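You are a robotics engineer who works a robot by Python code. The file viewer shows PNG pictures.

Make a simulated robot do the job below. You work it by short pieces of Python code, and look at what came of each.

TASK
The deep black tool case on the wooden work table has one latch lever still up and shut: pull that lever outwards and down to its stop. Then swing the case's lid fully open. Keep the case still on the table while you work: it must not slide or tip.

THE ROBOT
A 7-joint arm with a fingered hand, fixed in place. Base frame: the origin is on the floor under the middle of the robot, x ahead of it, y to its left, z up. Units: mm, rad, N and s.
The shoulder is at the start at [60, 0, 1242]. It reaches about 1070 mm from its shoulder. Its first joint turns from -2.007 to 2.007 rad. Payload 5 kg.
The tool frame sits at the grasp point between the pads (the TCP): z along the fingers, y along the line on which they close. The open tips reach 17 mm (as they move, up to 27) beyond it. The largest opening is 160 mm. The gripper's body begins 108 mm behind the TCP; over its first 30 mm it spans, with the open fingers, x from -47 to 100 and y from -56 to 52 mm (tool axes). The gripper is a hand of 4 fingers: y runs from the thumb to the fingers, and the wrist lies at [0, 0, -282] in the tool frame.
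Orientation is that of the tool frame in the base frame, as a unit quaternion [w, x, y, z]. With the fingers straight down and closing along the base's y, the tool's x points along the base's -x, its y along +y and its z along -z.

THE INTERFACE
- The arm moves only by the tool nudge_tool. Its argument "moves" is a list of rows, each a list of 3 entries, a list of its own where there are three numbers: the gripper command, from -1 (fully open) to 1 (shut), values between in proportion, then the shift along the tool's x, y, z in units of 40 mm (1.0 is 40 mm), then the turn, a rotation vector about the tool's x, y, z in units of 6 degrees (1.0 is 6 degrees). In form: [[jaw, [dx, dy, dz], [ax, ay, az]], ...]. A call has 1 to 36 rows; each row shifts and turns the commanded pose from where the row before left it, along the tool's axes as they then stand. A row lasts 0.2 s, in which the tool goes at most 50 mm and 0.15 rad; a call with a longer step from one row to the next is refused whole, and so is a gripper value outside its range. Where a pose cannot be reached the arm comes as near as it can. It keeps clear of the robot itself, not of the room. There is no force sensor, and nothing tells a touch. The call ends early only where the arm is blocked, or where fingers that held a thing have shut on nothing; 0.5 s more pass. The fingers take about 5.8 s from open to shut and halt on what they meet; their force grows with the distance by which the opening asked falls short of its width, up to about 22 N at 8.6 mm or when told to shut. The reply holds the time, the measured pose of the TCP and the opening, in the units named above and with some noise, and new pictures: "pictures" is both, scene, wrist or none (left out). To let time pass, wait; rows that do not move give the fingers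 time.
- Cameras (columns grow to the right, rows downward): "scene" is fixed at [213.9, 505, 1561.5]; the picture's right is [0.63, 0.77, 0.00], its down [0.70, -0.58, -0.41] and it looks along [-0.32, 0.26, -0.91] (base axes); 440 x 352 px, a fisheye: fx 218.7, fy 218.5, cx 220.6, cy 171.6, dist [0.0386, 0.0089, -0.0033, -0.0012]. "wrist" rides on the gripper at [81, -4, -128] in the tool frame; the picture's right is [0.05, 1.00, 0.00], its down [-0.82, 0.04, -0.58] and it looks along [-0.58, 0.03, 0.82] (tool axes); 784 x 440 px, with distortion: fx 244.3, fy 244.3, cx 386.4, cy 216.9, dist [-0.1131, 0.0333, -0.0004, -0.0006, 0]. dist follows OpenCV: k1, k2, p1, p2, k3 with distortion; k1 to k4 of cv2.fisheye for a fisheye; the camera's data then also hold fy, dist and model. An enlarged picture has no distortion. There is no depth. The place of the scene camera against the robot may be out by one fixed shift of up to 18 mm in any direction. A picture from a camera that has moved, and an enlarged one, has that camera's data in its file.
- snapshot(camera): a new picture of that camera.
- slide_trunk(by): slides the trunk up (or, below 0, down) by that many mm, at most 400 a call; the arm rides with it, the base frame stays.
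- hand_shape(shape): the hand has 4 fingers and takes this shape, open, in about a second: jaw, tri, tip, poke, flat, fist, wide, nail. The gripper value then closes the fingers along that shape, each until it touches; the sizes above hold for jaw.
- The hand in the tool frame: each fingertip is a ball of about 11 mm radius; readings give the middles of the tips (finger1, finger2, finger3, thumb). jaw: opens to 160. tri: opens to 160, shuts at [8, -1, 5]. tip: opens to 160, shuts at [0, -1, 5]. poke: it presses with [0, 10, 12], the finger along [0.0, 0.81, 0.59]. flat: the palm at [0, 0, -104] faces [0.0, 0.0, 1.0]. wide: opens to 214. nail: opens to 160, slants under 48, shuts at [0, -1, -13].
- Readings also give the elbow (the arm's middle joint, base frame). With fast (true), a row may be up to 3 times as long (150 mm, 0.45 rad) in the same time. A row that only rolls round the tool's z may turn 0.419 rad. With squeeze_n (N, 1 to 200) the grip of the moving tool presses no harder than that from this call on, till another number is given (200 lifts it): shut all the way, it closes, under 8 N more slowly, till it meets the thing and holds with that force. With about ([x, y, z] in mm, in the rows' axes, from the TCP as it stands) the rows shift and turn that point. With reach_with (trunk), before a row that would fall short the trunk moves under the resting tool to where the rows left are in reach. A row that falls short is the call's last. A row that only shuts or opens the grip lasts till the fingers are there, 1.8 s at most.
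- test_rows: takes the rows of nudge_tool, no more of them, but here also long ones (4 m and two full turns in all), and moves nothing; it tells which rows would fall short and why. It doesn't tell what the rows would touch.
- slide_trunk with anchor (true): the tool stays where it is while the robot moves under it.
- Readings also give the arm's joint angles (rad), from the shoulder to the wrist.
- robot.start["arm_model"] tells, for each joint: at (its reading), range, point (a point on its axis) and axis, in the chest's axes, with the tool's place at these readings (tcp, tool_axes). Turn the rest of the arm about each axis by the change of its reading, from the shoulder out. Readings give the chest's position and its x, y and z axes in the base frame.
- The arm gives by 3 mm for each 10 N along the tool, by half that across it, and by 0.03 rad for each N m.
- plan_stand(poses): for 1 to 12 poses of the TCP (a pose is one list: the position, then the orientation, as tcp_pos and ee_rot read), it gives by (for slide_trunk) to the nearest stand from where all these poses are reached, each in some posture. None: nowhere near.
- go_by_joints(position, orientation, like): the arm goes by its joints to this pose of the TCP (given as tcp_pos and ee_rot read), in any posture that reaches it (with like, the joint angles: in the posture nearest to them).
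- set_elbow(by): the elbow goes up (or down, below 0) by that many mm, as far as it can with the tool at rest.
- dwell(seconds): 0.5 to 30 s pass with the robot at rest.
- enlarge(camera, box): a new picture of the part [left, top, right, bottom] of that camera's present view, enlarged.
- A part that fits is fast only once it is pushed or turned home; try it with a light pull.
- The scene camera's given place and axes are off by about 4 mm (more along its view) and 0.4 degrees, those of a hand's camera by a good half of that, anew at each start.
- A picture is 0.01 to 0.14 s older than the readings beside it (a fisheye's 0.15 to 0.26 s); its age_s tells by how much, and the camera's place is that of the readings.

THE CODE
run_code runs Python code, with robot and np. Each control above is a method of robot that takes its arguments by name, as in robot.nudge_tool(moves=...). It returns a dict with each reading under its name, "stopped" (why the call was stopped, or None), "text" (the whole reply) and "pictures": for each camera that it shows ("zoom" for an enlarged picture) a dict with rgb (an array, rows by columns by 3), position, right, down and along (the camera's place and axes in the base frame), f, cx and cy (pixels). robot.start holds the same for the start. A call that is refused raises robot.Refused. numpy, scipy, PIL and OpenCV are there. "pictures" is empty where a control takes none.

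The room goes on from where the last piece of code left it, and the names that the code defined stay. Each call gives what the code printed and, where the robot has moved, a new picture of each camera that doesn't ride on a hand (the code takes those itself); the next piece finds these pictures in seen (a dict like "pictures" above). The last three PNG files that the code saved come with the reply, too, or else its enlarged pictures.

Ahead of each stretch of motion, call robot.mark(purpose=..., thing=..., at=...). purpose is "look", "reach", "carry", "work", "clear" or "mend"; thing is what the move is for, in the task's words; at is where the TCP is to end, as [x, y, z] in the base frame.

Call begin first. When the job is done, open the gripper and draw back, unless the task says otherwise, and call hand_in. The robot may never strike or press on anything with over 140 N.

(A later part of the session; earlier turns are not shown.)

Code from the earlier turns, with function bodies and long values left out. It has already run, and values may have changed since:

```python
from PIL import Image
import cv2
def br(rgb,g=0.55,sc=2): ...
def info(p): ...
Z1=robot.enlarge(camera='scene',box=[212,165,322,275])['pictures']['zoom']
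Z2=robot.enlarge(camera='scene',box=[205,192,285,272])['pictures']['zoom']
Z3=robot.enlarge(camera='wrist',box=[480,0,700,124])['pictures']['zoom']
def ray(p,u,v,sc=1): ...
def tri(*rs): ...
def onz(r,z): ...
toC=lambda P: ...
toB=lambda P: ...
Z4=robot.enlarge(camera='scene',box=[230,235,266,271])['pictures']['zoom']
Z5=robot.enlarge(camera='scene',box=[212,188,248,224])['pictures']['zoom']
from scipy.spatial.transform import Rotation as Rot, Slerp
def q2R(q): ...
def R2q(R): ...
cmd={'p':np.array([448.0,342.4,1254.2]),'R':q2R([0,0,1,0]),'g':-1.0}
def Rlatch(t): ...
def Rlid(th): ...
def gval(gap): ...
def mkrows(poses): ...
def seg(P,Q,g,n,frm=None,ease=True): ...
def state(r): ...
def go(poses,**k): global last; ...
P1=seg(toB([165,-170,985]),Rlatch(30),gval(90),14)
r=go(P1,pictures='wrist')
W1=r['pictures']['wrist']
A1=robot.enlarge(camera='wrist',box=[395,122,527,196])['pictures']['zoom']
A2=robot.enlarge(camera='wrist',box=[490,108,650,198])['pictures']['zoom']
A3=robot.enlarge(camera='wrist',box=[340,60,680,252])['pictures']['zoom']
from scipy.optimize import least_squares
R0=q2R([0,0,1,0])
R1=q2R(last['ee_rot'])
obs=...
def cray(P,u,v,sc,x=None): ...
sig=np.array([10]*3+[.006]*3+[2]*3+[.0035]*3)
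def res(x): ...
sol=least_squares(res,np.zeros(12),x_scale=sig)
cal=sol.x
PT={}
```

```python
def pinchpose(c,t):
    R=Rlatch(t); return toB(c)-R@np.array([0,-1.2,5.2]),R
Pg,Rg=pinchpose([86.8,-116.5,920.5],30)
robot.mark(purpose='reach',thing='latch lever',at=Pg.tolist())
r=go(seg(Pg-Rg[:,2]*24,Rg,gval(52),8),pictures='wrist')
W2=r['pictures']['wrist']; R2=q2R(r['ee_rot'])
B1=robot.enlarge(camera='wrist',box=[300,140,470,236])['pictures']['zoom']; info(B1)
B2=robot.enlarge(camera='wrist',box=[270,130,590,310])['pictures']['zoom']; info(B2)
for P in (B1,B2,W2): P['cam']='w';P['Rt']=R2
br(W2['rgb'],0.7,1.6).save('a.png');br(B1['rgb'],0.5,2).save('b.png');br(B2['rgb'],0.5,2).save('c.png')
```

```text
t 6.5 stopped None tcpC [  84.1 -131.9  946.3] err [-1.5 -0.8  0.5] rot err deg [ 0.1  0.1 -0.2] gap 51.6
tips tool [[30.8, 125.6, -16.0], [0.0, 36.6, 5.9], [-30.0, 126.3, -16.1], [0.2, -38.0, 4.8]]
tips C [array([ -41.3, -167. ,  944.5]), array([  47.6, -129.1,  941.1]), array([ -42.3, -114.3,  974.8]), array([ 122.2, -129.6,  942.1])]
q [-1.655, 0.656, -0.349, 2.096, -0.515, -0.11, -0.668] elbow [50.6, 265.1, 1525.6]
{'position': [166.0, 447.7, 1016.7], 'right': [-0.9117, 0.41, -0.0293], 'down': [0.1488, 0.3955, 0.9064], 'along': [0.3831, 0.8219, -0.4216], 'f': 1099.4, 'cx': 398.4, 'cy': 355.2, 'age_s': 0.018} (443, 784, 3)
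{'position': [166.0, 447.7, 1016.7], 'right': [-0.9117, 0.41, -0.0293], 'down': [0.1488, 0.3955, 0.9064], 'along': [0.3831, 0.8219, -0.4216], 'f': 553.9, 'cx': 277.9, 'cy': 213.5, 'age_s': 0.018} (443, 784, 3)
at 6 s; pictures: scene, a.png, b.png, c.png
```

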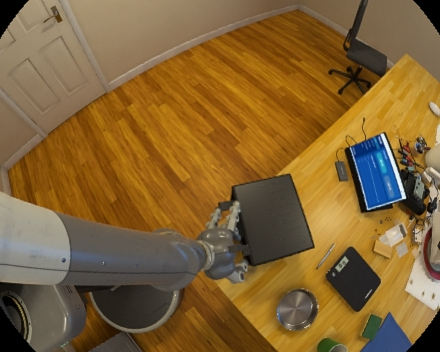

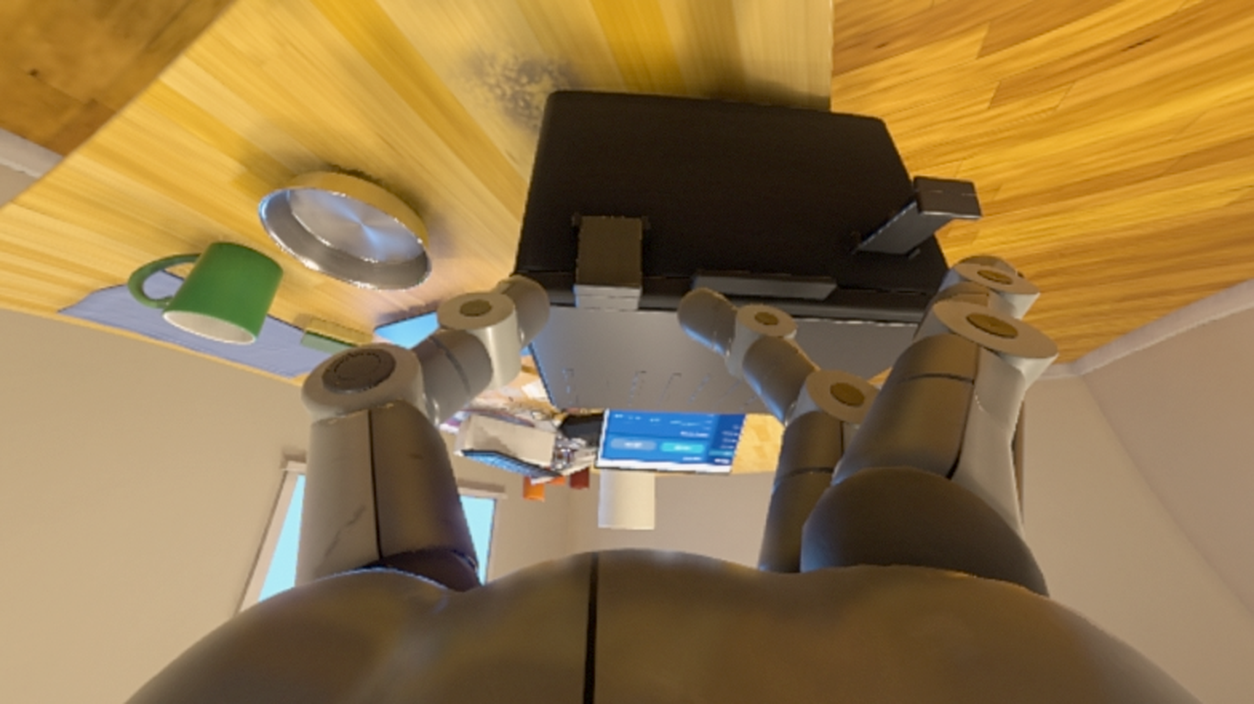

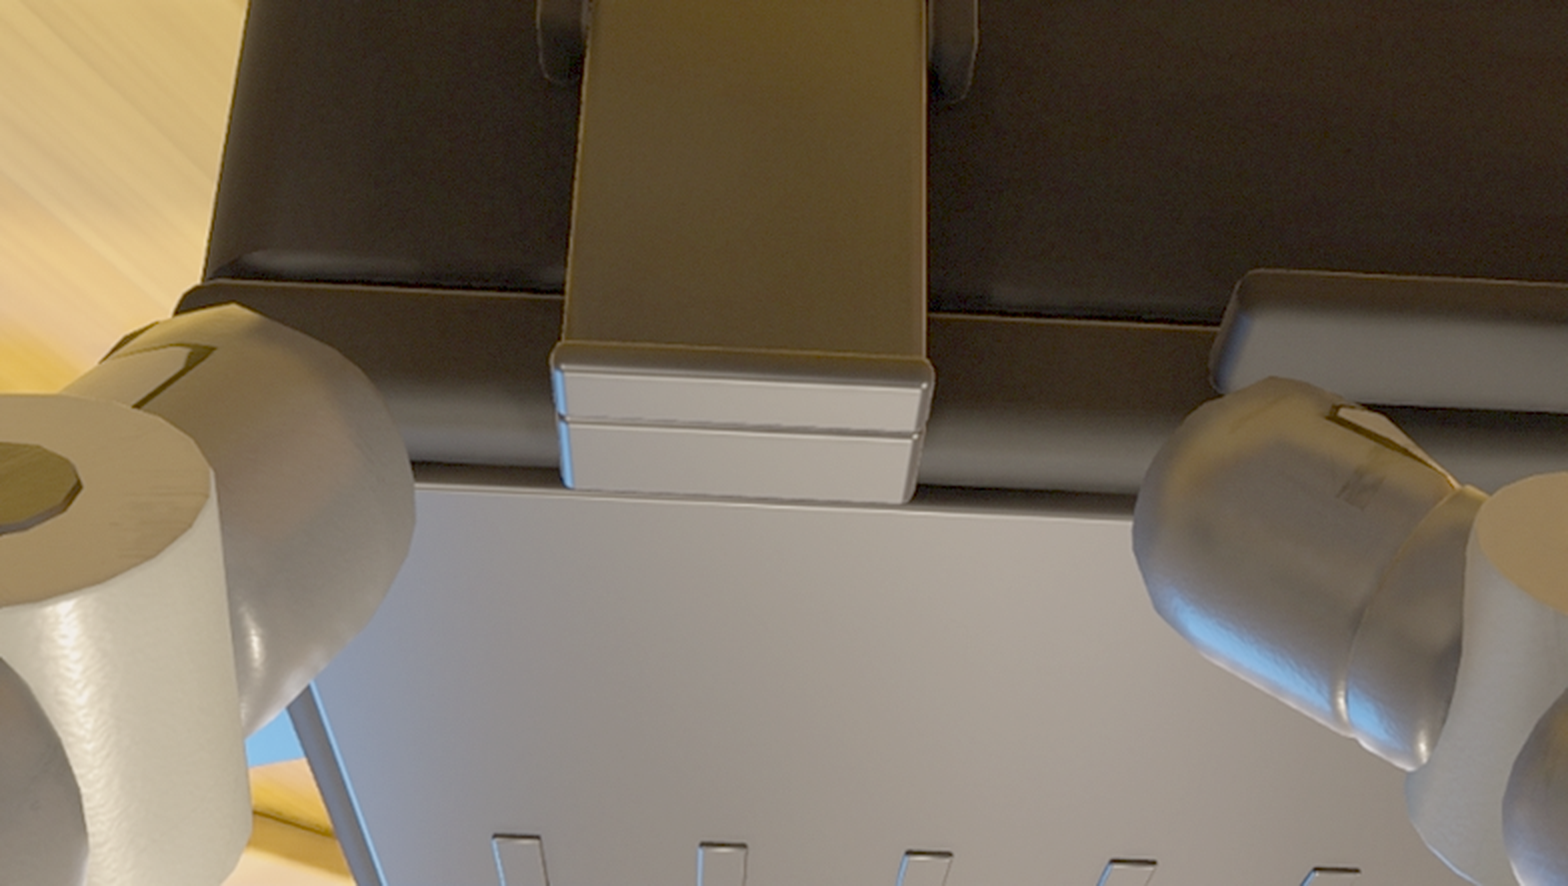

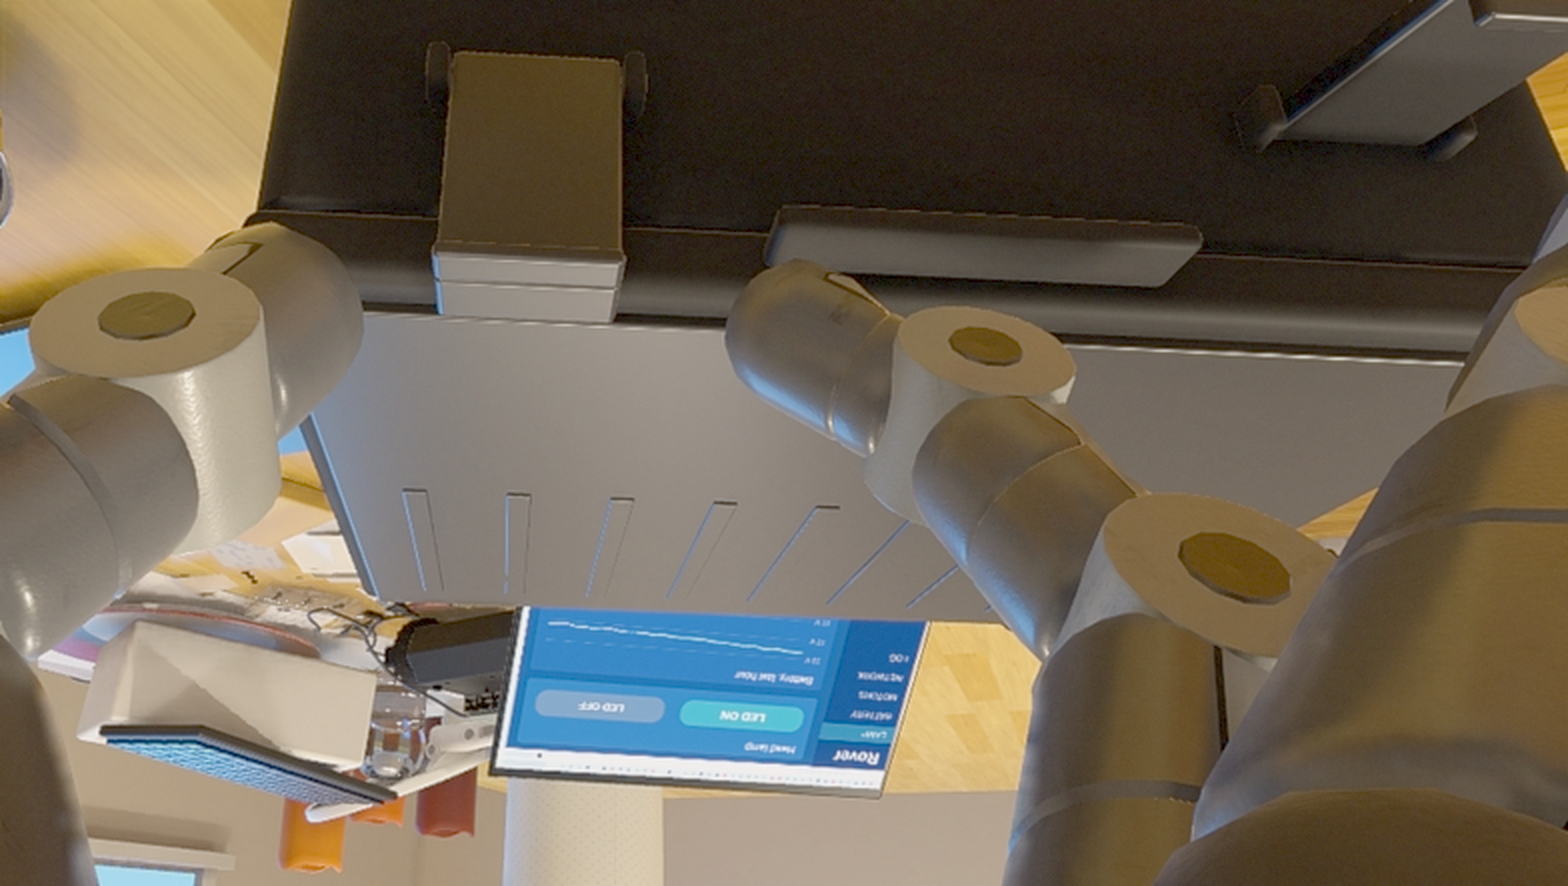

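```python
for n,o in {'lipR':(B1,563,368,2),'lipL':(B1,925,385,2),'midR':(B1,563,419,2),'midL':(B1,919,433,2),'hookR':(B1,569,487,2),'tabR':(B1,1252,306,2),'tabRin':(B1,1226,392,2),'tabL':(B2,1197,246,2),'rib1f':(B2,402,490,2),'rib2f':(B2,507,495,2),'rib1r':(B2,425,591,2),'rr':(B2,381,600,2),'lugR':(B1,555,35,2),'olugR':(B2,1275,124,2),'olugL':(B2,1469,133,2)}.items(): obs[n].append(o)
obs['footR']=[(A1,566,222,2),(B2,454,52,2)]; obs['footL']=[(A1,882,238,2),(B2,620,60,2)]
sol=least_squares(res,cal,x_scale=sig); cal=sol.x
print(cal[:3],np.degrees(cal[3:6]),cal[6:9],np.degrees(cal[9:]))
for n,ob in obs.items():
    X,e=tri(*[cray(*o) for o in ob]); PT[n]=X; print(n,toC(X),e)
def proj(P,X,sc,x=None):
    x=cal if x is None else x
    if P['cam']=='s': o=P['position']+x[:3]; Rr=Rot.from_rotvec(x[3:6])
    else: o=P['position']+P['Rt']@x[6:9]; Rr=Rot.from_rotvec(P['Rt']@x[9:12])
    d=Rr.inv().apply(X-o); z=d@P['along']
    return (P['f']*(d@P['right'])/z+P['cx']+.5)*sc-.5,(P['f']*(d@P['down'])/z+P['cy']+.5)*sc-.5
def drawball(im,P,X,sc,col,x=None,rad=11):
    d=X-P['position']; d/=np.linalg.norm(d); a=np.cross(d,[0,0,1]);a/=np.linalg.norm(a);b=np.cross(d,a)
    pts=np.array([proj(P,X+rad*(a*np.cos(t)+b*np.sin(t)),sc,x) for t in np.linspace(0,2*np.pi,60)]).round().astype(np.int32)
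    cv2.polylines(im,[pts],True,col,1); cv2.circle(im,tuple(int(round(v)) for v in proj(P,X,sc,x)),3,col,-1)
im=np.array(br(B1['rgb'],0.5,2))
for i in (1,3):
    X=np.array(last['tcp_pos'])+R2@np.array(last['fingertips'][i])
    drawball(im,B1,X,2,(255,0,0)); drawball(im,B1,X,2,(0,255,0),np.zeros(12))
Image.fromarray(im).save('a.png')
S1=robot.enlarge(camera='scene',box=[195,192,275,272])['pictures']['zoom'];S1['cam']='s'
im=np.array(br(S1['rgb'],0.6,2.5))
for i in range(4):
    X=np.array(last['tcp_pos'])+R2@np.array(last['fingertips'][i])
    drawball(im,S1,X,2.5,(255,0,0))
Image.fromarray(im).save('b.png')
```

```text
[ 4.6  0.5 -6.4] [-0.1 -0.2 -0.3] [-0.7  1.1 -0.5] [-0.3 -0.3  0.2]
rr [130.7  87.1 919.6] [0.1, 0.2, 0.3, 0.1]
rib1f [115.  -14.8 920.6] [0.4, 0.3, 0.2, 0.4]
rib1r [114.9  69.4 920.1] [0.1, 0.1, 1.1, 1.0]
pen [223.5 149.5 750.4] [0.1, 0.4, 0.3]
rib2f [ 89.9 -14.6 920.6] [0.3, 0.1, 0.1, 0.2]
rib2r [ 89.4  69.7 919.6] [0.2, 0.1, 0.2]
fr [131.2 -97.7 920.2] [0.1, 0.1]
lipR [ 101.7 -119.7  921.7] [0.3, 0.2, 0.5]
lipL [  72.8 -119.4  921.5] [0.3, 0.4, 0.2]
midR [ 101.9 -112.9  922.1] [0.1, 0.3, 0.3]
midL [  72.8 -112.6  921.9] [0.1, 0.1, 0.2]
hookR [ 101.7 -101.7  922.1] [0.0, 0.1, 0.1]
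tabR [  45.7 -117.7  911.5] [0.1, 0.1, 0.1]
tabL [ -22.6 -117.5  911.8] [0.1, 0.4, 0.3]
tabRin [  46.  -106.9  912.9] [0.5, 0.1, 0.3]
ohookR [ -49.9 -151.5  894.2] [0.1, 0.1]
ohookL [ -79.2 -151.9  893.6] [0.1, 0.1]
olipR [ -50.1 -155.2  875.5] [0.0, 0.0]
olipL [ -79.3 -155.7  875.6] [0.1, 0.1]
lugR [ 105.  -113.8  883.1] [0.3, 0.4, 0.3]
olugR [ -46.6 -112.8  881.4] [0.3, 0.0, 0.3]
olugL [ -81.9 -113.4  881.7] [0.1, 0.3, 0.2]
footR [ 102.  -112.7  874.3] [0.0, 0.0]
footL [  72.1 -111.8  873.4] [0.0, 0.0]
at 6 s; pictures: a.png, b.png
```

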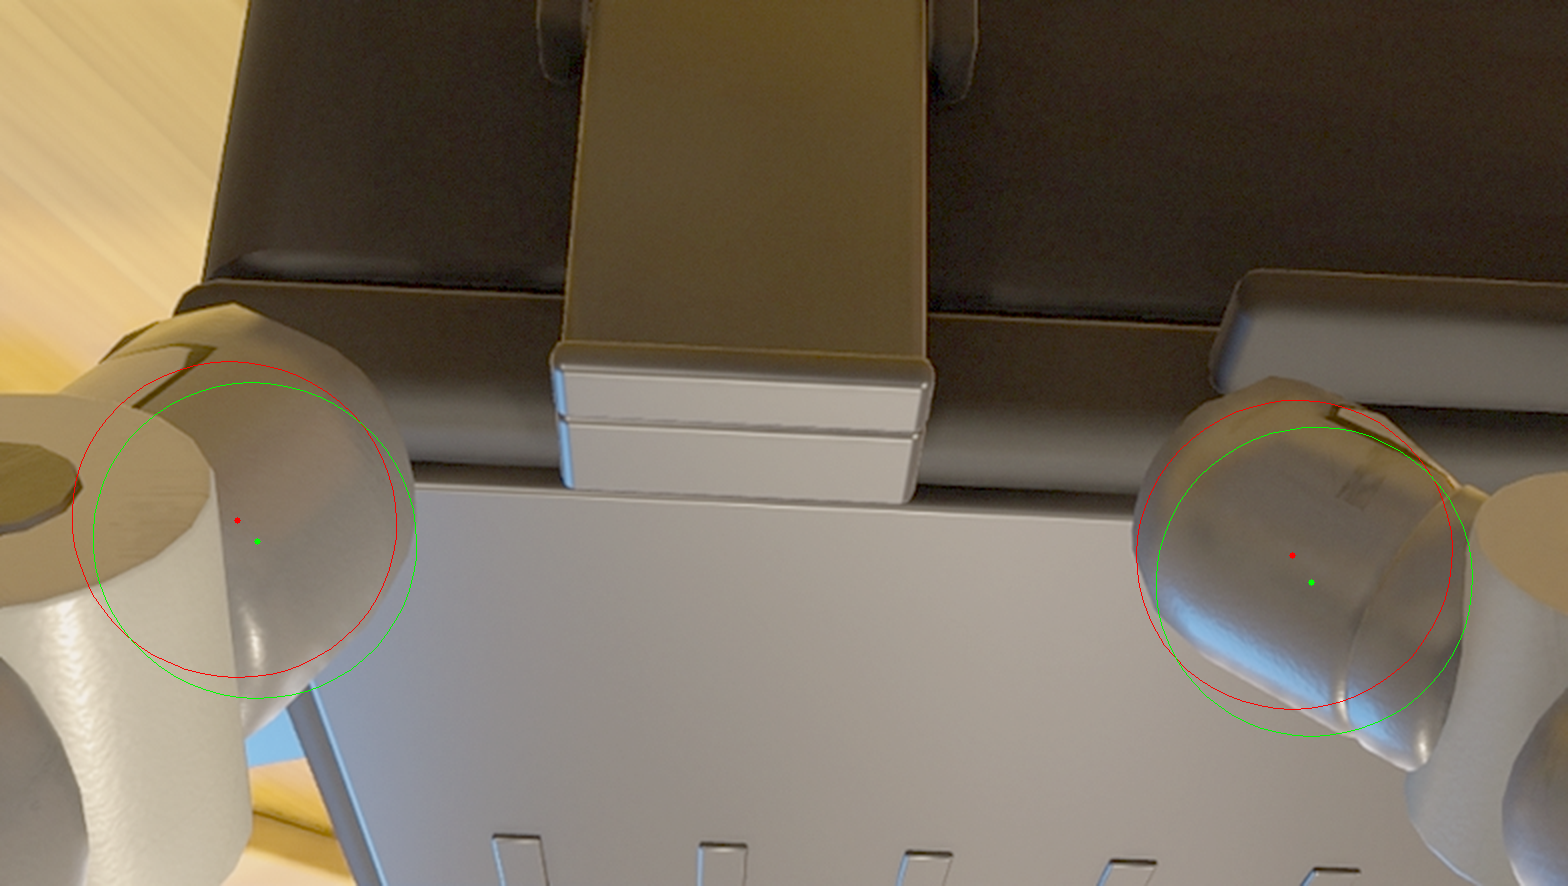

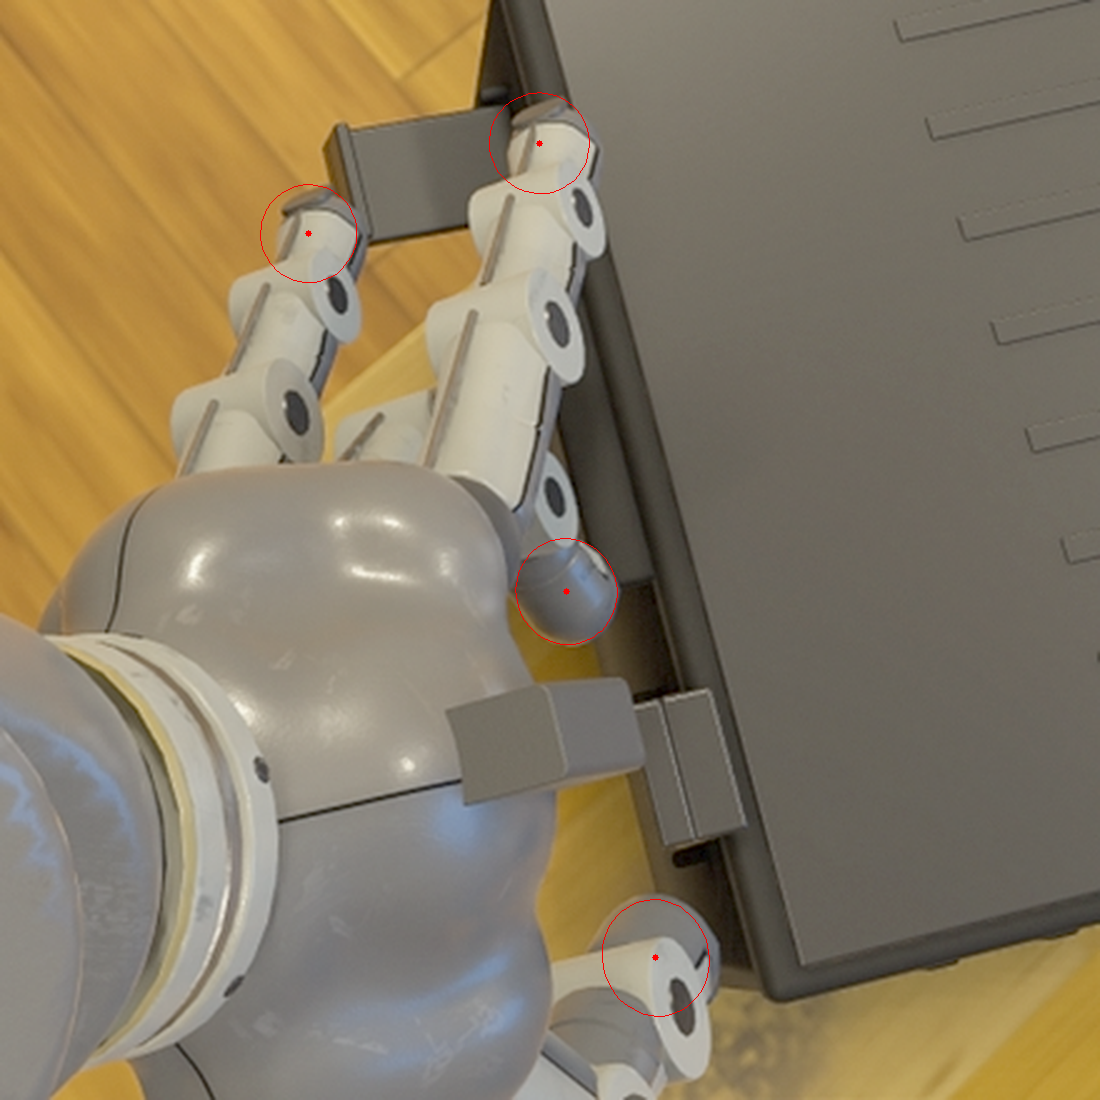

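```python
Pg,Rg=pinchpose([88.8,-116.3,919.8],30)
robot.mark(purpose='reach',thing='latch lever',at=Pg.tolist())
ps=seg(Pg,Rg,gval(37),6)+[(Pg,Rg,1.0)]
r=go(ps,squeeze_n=18)
def look(boxw=[300,140,470,236],boxs=[205,200,285,280]):
    global LW,LS
    LW=robot.enlarge(camera='wrist',box=boxw)['pictures']['zoom']; LW['cam']='w'; LW['Rt']=q2R(last['ee_rot'])
    LS=robot.enlarge(camera='scene',box=boxs)['pictures']['zoom']; LS['cam']='s'
    br(LW['rgb'],0.5,2).save('a.png');br(LS['rgb'],0.6,2.5).save('b.png')
look(boxs=[205,192,285,272])
```

```text
t 10.0 stopped None tcpC [  86.8 -117.6  923.4] err [-0.8  1.3 -0.9] rot err deg [ 0.2  0.  -0.1] gap 25.2
tips tool [[29.9, 107.5, -0.5], [-0.1, 21.8, 5.1], [-30.0, 107.2, -0.3], [1.0, -25.4, 4.5]]
tips C [array([ -20.7, -143.8,  908.6]), array([  65., -115.,  919.]), array([-20.5, -91.8, 938.3]), array([ 112.2, -116.2,  919.1])]
q [-1.637, 0.724, -0.344, 2.049, -0.501, -0.138, -0.66] elbow [52.4, 285.0, 1506.6]
at 10 s; pictures: scene, a.png, b.png
```

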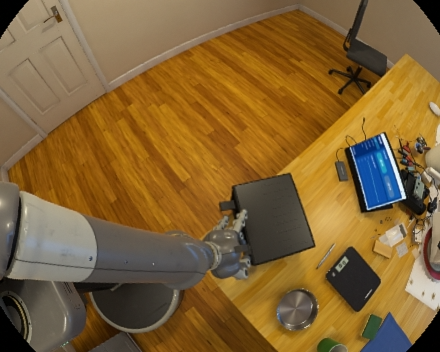

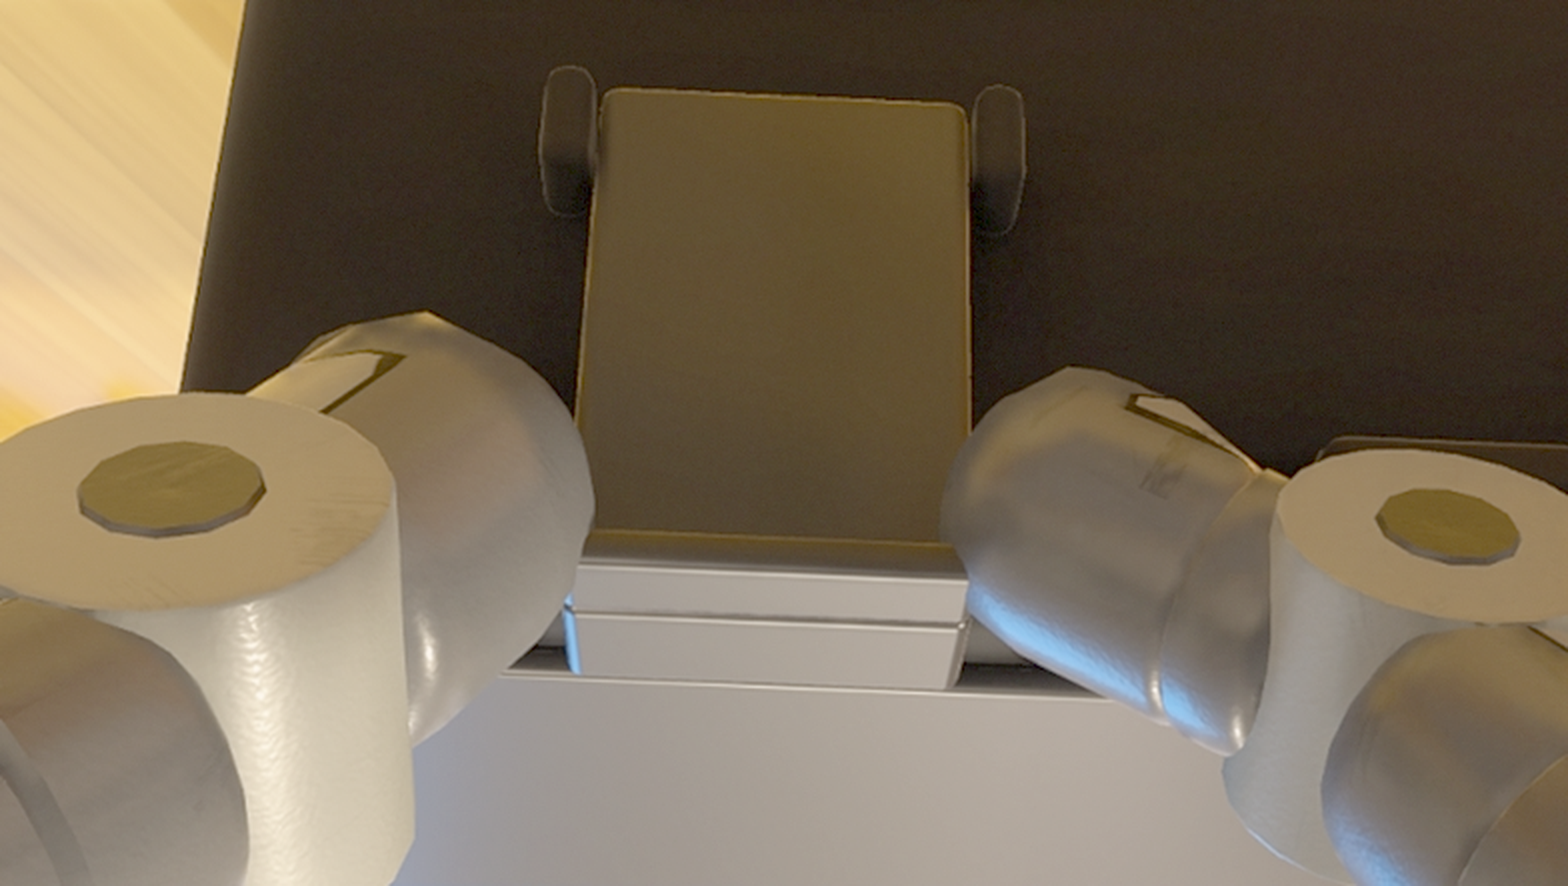

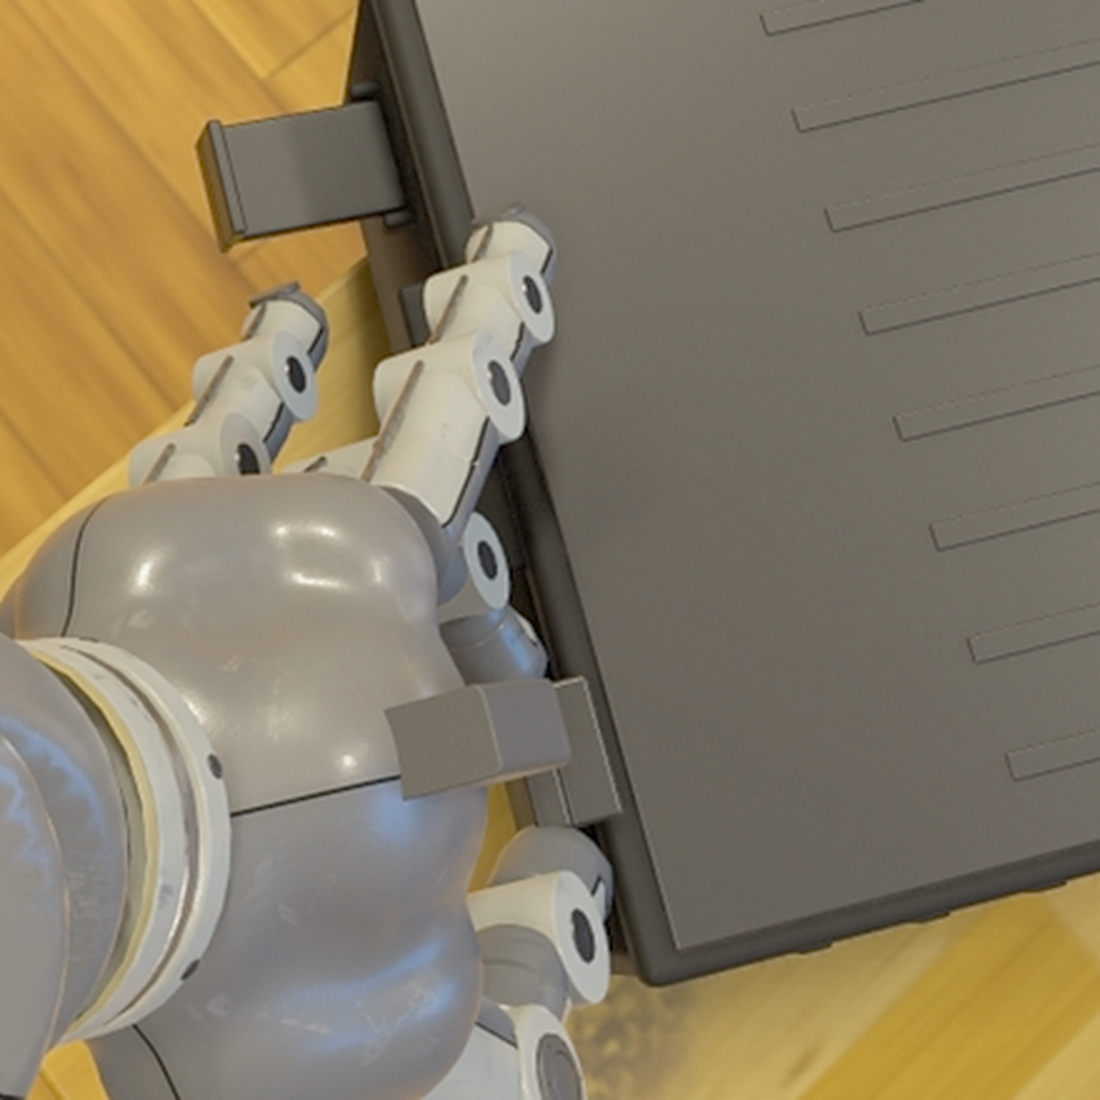

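```python
def gray(a): return cv2.GaussianBlur(cv2.cvtColor(np.array(br(a,0.55,2.5)),cv2.COLOR_RGB2GRAY),(0,0),1.2).astype(np.float32)
G1=gray(Z1['rgb'])
def track(pts,hw=28):
    global N
    N=robot.enlarge(camera='scene',box=[212,165,322,275])['pictures']['zoom'];N['cam']='s'; G=gray(N['rgb'])
    for n,(u,v,z) in pts.items():
        T=G1[v-hw:v+hw+1,u-hw:u+hw+1]; m=40
        M=cv2.matchTemplate(G[v-hw-m:v+hw+m+1,u-hw-m:u+hw+m+1],T,cv2.TM_CCOEFF_NORMED); _,sc,_,(i,j)=cv2.minMaxLoc(M)
        a=toC(onz(cray(Z1,u,v,2.5),z)); b=toC(onz(cray(N,u+i-m,v+j-m,2.5),z)); print(n,a,'moved',b-a,round(sc,2))
lidpts=dict(fl=(204,196,920),rl=(699,92,920),rr=(963,775,920),fr=(396,919,920),olever=(76,332,894),lug=(203,398,882))
track(lidpts)
br(N['rgb'],0.55,2.5).save('a.png')
F=robot.enlarge(camera='wrist',box=[270,40,640,248])['pictures']['zoom'];F['cam']='w';F['Rt']=q2R(last['ee_rot']); br(F['rgb'],0.5,2).save('b.png')
print('foot before',toC(onz(cray(A3,400,86,2),746)),toC(onz(cray(A3,1000,123,2),746)))
```

```text
fl [-108.3  -96.8  920. ] moved [-0.4  1.6  0. ] 0.99
rl [-107.4   88.   920. ] moved [-2.1  1.5 -0. ] 1.0
rr [130.6  87.  920. ] moved [-2.   3.2  0. ] 1.0
fr [130.8 -97.6 920. ] moved [-0.7  3.1  0. ] 0.97
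olever [ -77.3 -150.3  894. ] moved [0.  1.8 0. ] 0.99
lug [ -46.8 -110.5  882. ] moved [-0.3  1.9  0. ] 0.98
foot before [ 105.2 -102.4  746. ] [ -84.3 -101.7  746. ]
at 10 s; pictures: a.png, b.png
```

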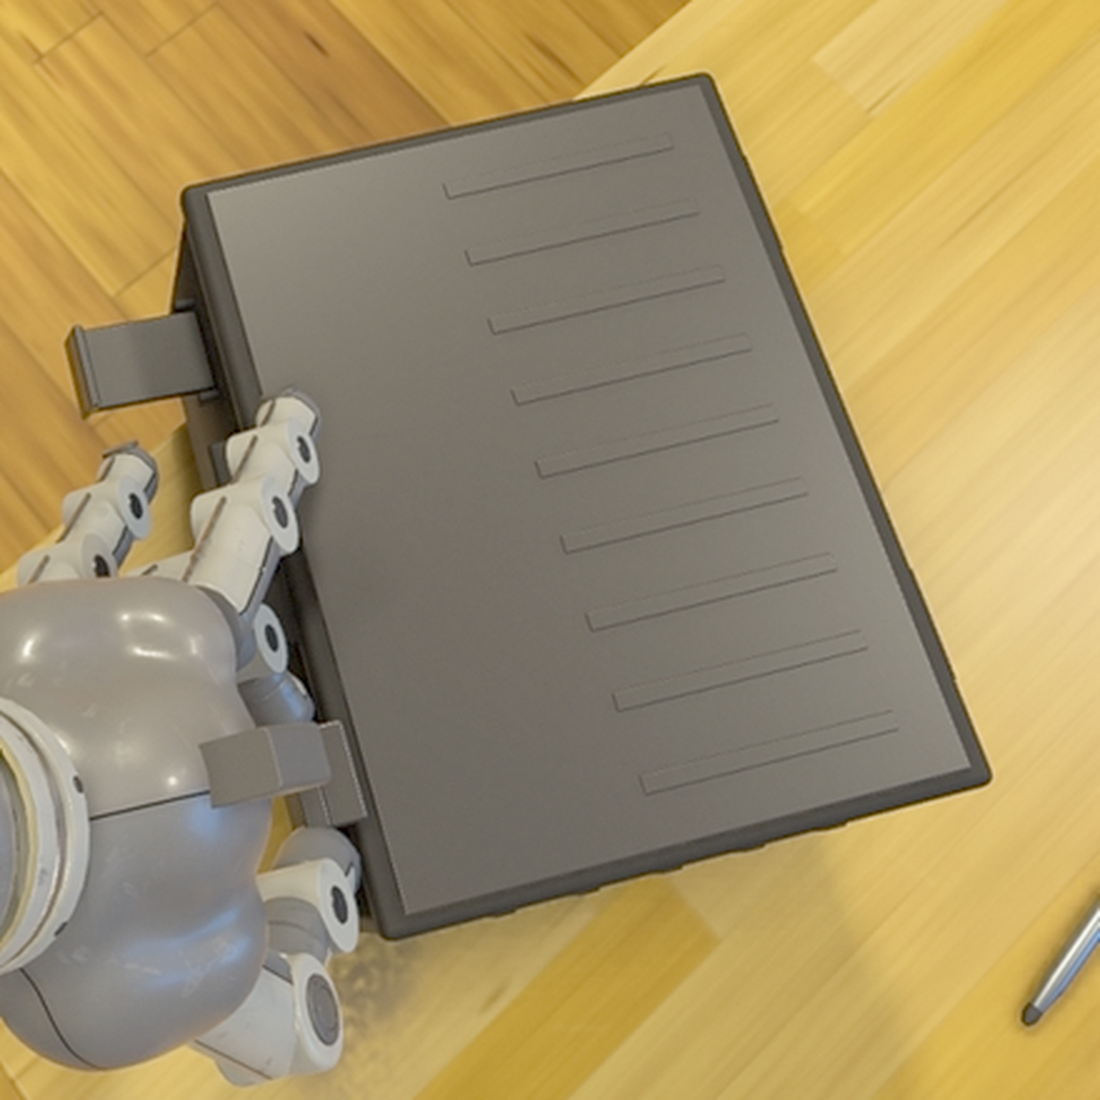

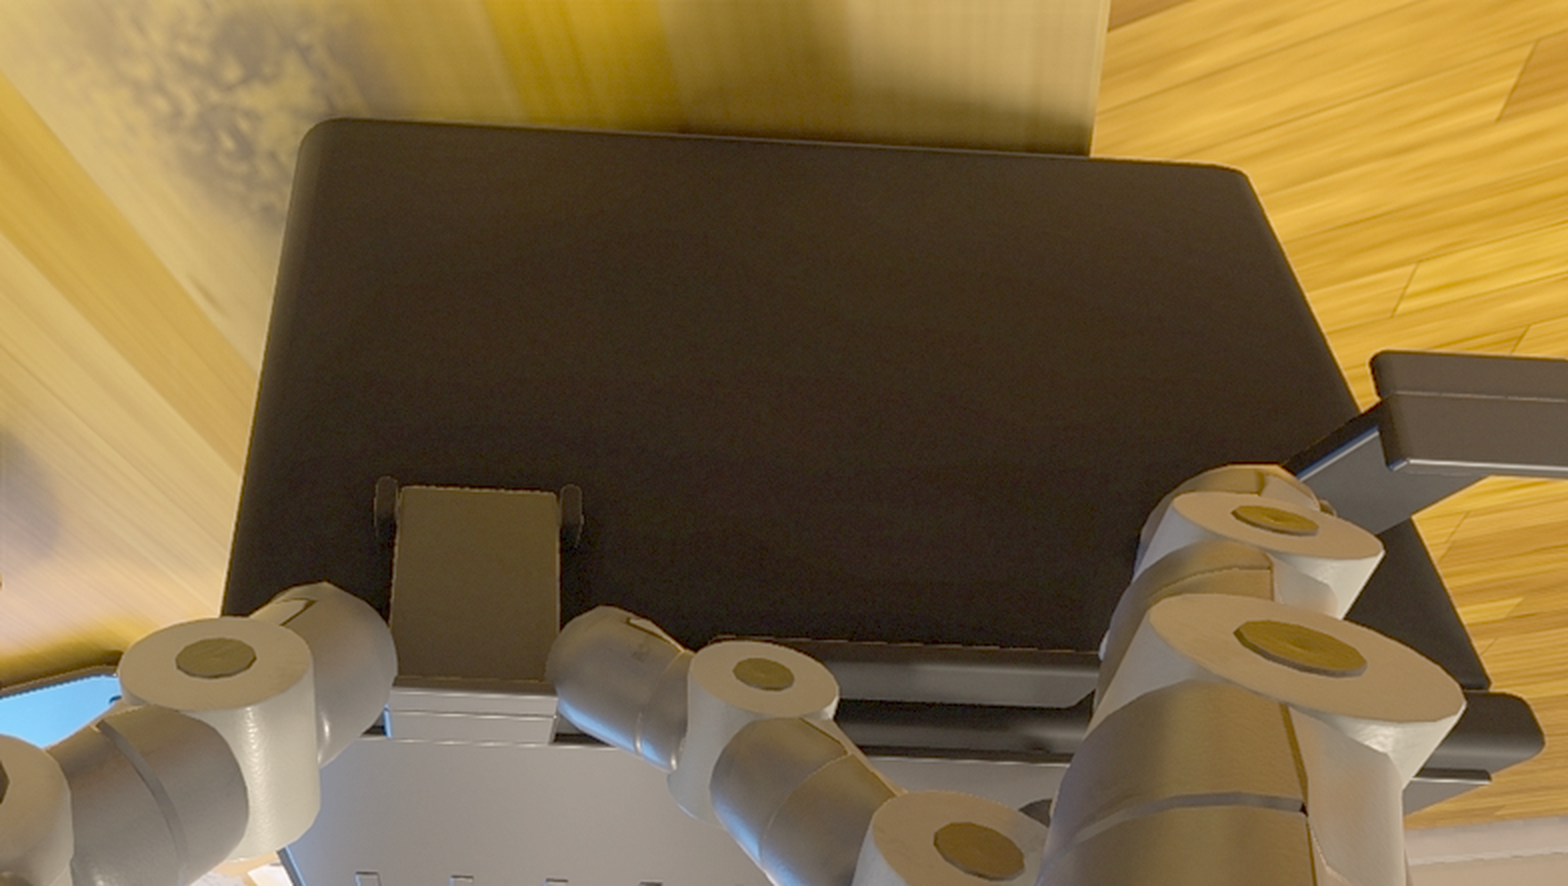

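```python
print('foot now',toC(onz(cray(F,400,119,2),746)),toC(onz(cray(F,1120,158,2),746)))
print('lever foot',toC(onz(cray(LW,607,88,2),874)),'lip',toC(onz(cray(LW,770,570,2),921.7)))
piv=np.array([-107.5,877.5]); v0=np.array([-116.3,919.8])-piv
def leverpose(a,press=1.0):
    ar=np.radians(a); v=np.array([v0[0]*np.cos(ar)-v0[1]*np.sin(ar), v0[0]*np.sin(ar)+v0[1]*np.cos(ar)])
    c=piv+v; P,R=pinchpose([88.8,c[0],c[1]-press],30+a*0.6); return P,R,1.0
robot.mark(purpose='work',thing='latch lever',at=leverpose(80)[0].tolist())
r=go([leverpose(a) for a in (1,3,6,9,12)])
look(boxs=[205,192,285,272]); track(lidpts)
```

```text
foot now [110.9 -98.8 746. ] [ -78.5 -100.3  746. ]
lever foot [ 102.1 -108.8  874. ] lip [  87.5 -114.9  921.7]
t 11.5 stopped None tcpC [  87.2 -128.4  919.5] err [-0.4 -0.3 -0.7] rot err deg [0.  0.2 0.2] gap 23.2
tips tool [[29.5, 108.2, -0.9], [0.3, 21.1, 5.9], [-29.9, 108.4, -0.8], [-0.8, -22.0, 4.0]]
tips C [array([ -21.1, -152.2,  902.6]), array([  66.1, -125. ,  914.6]), array([ -21.1, -104.7,  938.3]), array([ 109.2, -125.4,  916.8])]
q [-1.861, 0.805, -0.559, 2.152, -0.23, -0.414, -0.641] elbow [-6.5, 293.5, 1486.4]
fl [-108.3  -96.8  920. ] moved [-2.2 -1.3  0. ] 1.0
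rl [-107.4   88.   920. ] moved [ 0.5 -1.3  0. ] 1.0
rr [130.6  87.  920. ] moved [ 0.4 -4.9  0. ] 0.99
fr [130.8 -97.6 920. ] moved [-2.5 -4.9  0. ] 0.96
olever [ -77.3 -150.3  894. ] moved [-3.  -1.5  0. ] 0.99
lug [ -46.8 -110.5  882. ] moved [-7.3 -2.2  0. ] 0.8
at 11 s; pictures: scene, a.png, b.png
```

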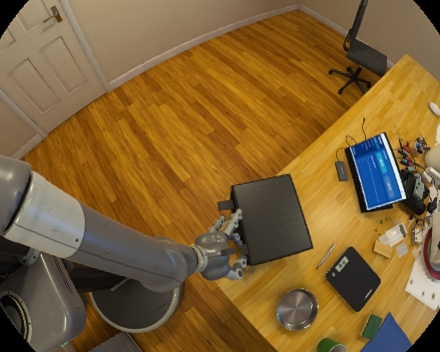

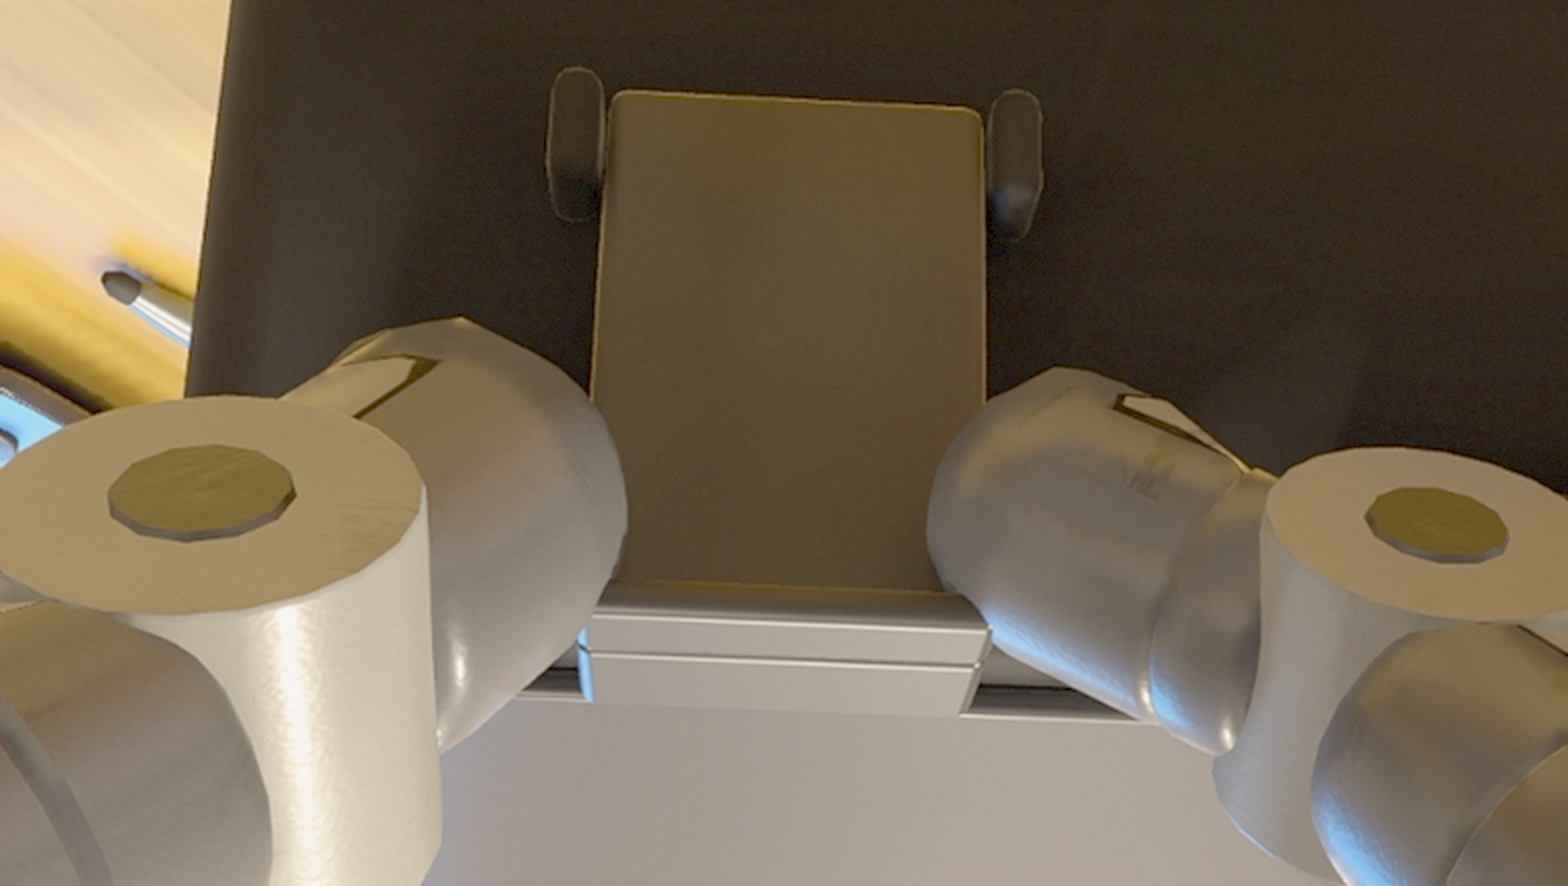

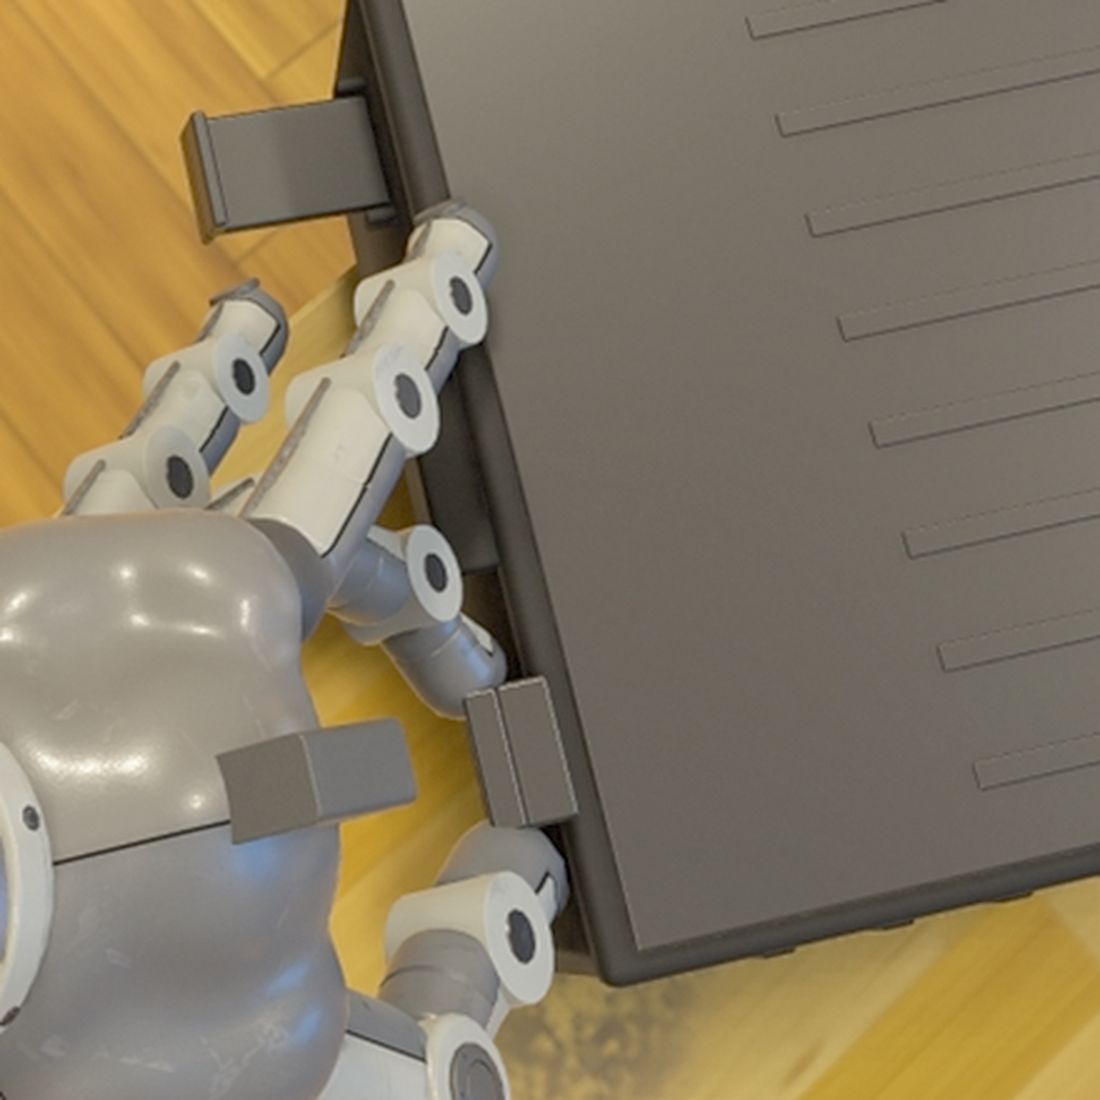

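```python
F=robot.enlarge(camera='wrist',box=[270,10,640,218])['pictures']['zoom'];F['cam']='w';F['Rt']=q2R(last['ee_rot']); br(F['rgb'],0.5,2).save('b.png')
g=cv2.cvtColor(F['rgb'],cv2.COLOR_RGB2GRAY).astype(float)
for u in (200,300,400,500):
    col=g[:200,u-2:u+3].mean(1); d=np.diff(np.sqrt(col)); v=np.argmin(d)+0.5
    print(u,v,toC(onz(cray(F,u,v,1),746)))
def thumbpose(c,th,gap):
    R=Rlid(th); return toB(c)-R@np.array([0,-(gap/2+12.5),4.3]),R,gval(gap)
p0,Q0=cmd['p'],cmd['R']
ps=[(p0,Q0,gval(37))]+seg(p0-Q0[:,2]*32,Q0,gval(37),3,ease=False)
T=thumbpose([85,-121,955],88,50)
ps+=seg(T[0],T[1],T[2],18,frm=ps[-1])
print(robot.test_rows(moves=mkrows(ps))['text'])
for P,Q,g_ in ps[::2]:
    print([toC(P+Q@np.array(f)) for f in ([30,125,-10],[0,36,6],[-30,125,-10],[0,-38,4])])
```

```text
200 85.5 [ 109.6 -105.3  746. ]
300 92.5 [  61.6 -104.6  746. ]
400 99.5 [  12.6 -103.9  746. ]
500 106.5 [ -37.3 -103.2  746. ]
every row is in reach
fingertips at the last pose, as now bent (base frame): [[267.0, 722.0, 965.0], [255.0, 631.0, 955.0], [321.0, 695.0, 965.0], [235.0, 592.0, 956.0]]
[array([ -37.4, -158. ,  910. ]), array([  51.6, -124.4,  915.4]), array([ -37.4, -110.2,  946.3]), array([ 125.6, -125.6,  917. ])]
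[array([ -37.4, -170.9,  927. ]), array([  51.6, -137.3,  932.4]), array([ -37.4, -123.1,  963.3]), array([ 125.6, -138.5,  934. ])]
[array([ -37.8, -175.5,  936.2]), array([  51.6, -142.9,  941.1]), array([ -37.1, -127.5,  972.3]), array([ 125.6, -144.9,  942.4])]
[array([ -40.2, -160.6,  941.8]), array([  51.8, -136. ,  943. ]), array([ -34.1, -112. ,  976.4]), array([ 125.3, -144.6,  942.1])]
[array([ -41.7, -132. ,  951.5]), array([  53. , -123.2,  946.2]), array([-25.5, -83.5, 982.8]), array([ 123.9, -144.1,  941.8])]
[array([-37.3, -93.2, 962.6]), array([  56.2, -106.4,  949.9]), array([ -8.1, -47.8, 988.7]), array([ 120.1, -143. ,  942.1])]
[array([-23.7, -50.9, 971.8]), array([ 61.8, -88.5, 953. ]), array([ 18.4, -12.7, 991.2]), array([ 113.5, -140.7,  943.6])]
[array([ -2.1, -12.8, 977. ]), array([ 69. , -72.3, 955. ]), array([ 49.9,  14.5, 989.3]), array([ 104.8, -136.5,  946.4])]
[array([ 22.1,  15.4, 978. ]), array([ 76.2, -59.8, 955.8]), array([ 79.7,  31. , 984.3]), array([  96. , -130.9,  949.9])]
[array([ 42.3,  32.5, 976.6]), array([ 81.7, -51.8, 956. ]), array([102. ,  38.4, 978.8]), array([  89.2, -125.4,  953.1])]
[array([ 53.5,  40. , 975.2]), array([ 84.6, -48. , 955.9]), array([113.5,  40.7, 975.4]), array([  85.5, -122. ,  955. ])]
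at 11 s; pictures: scene, b.png
```

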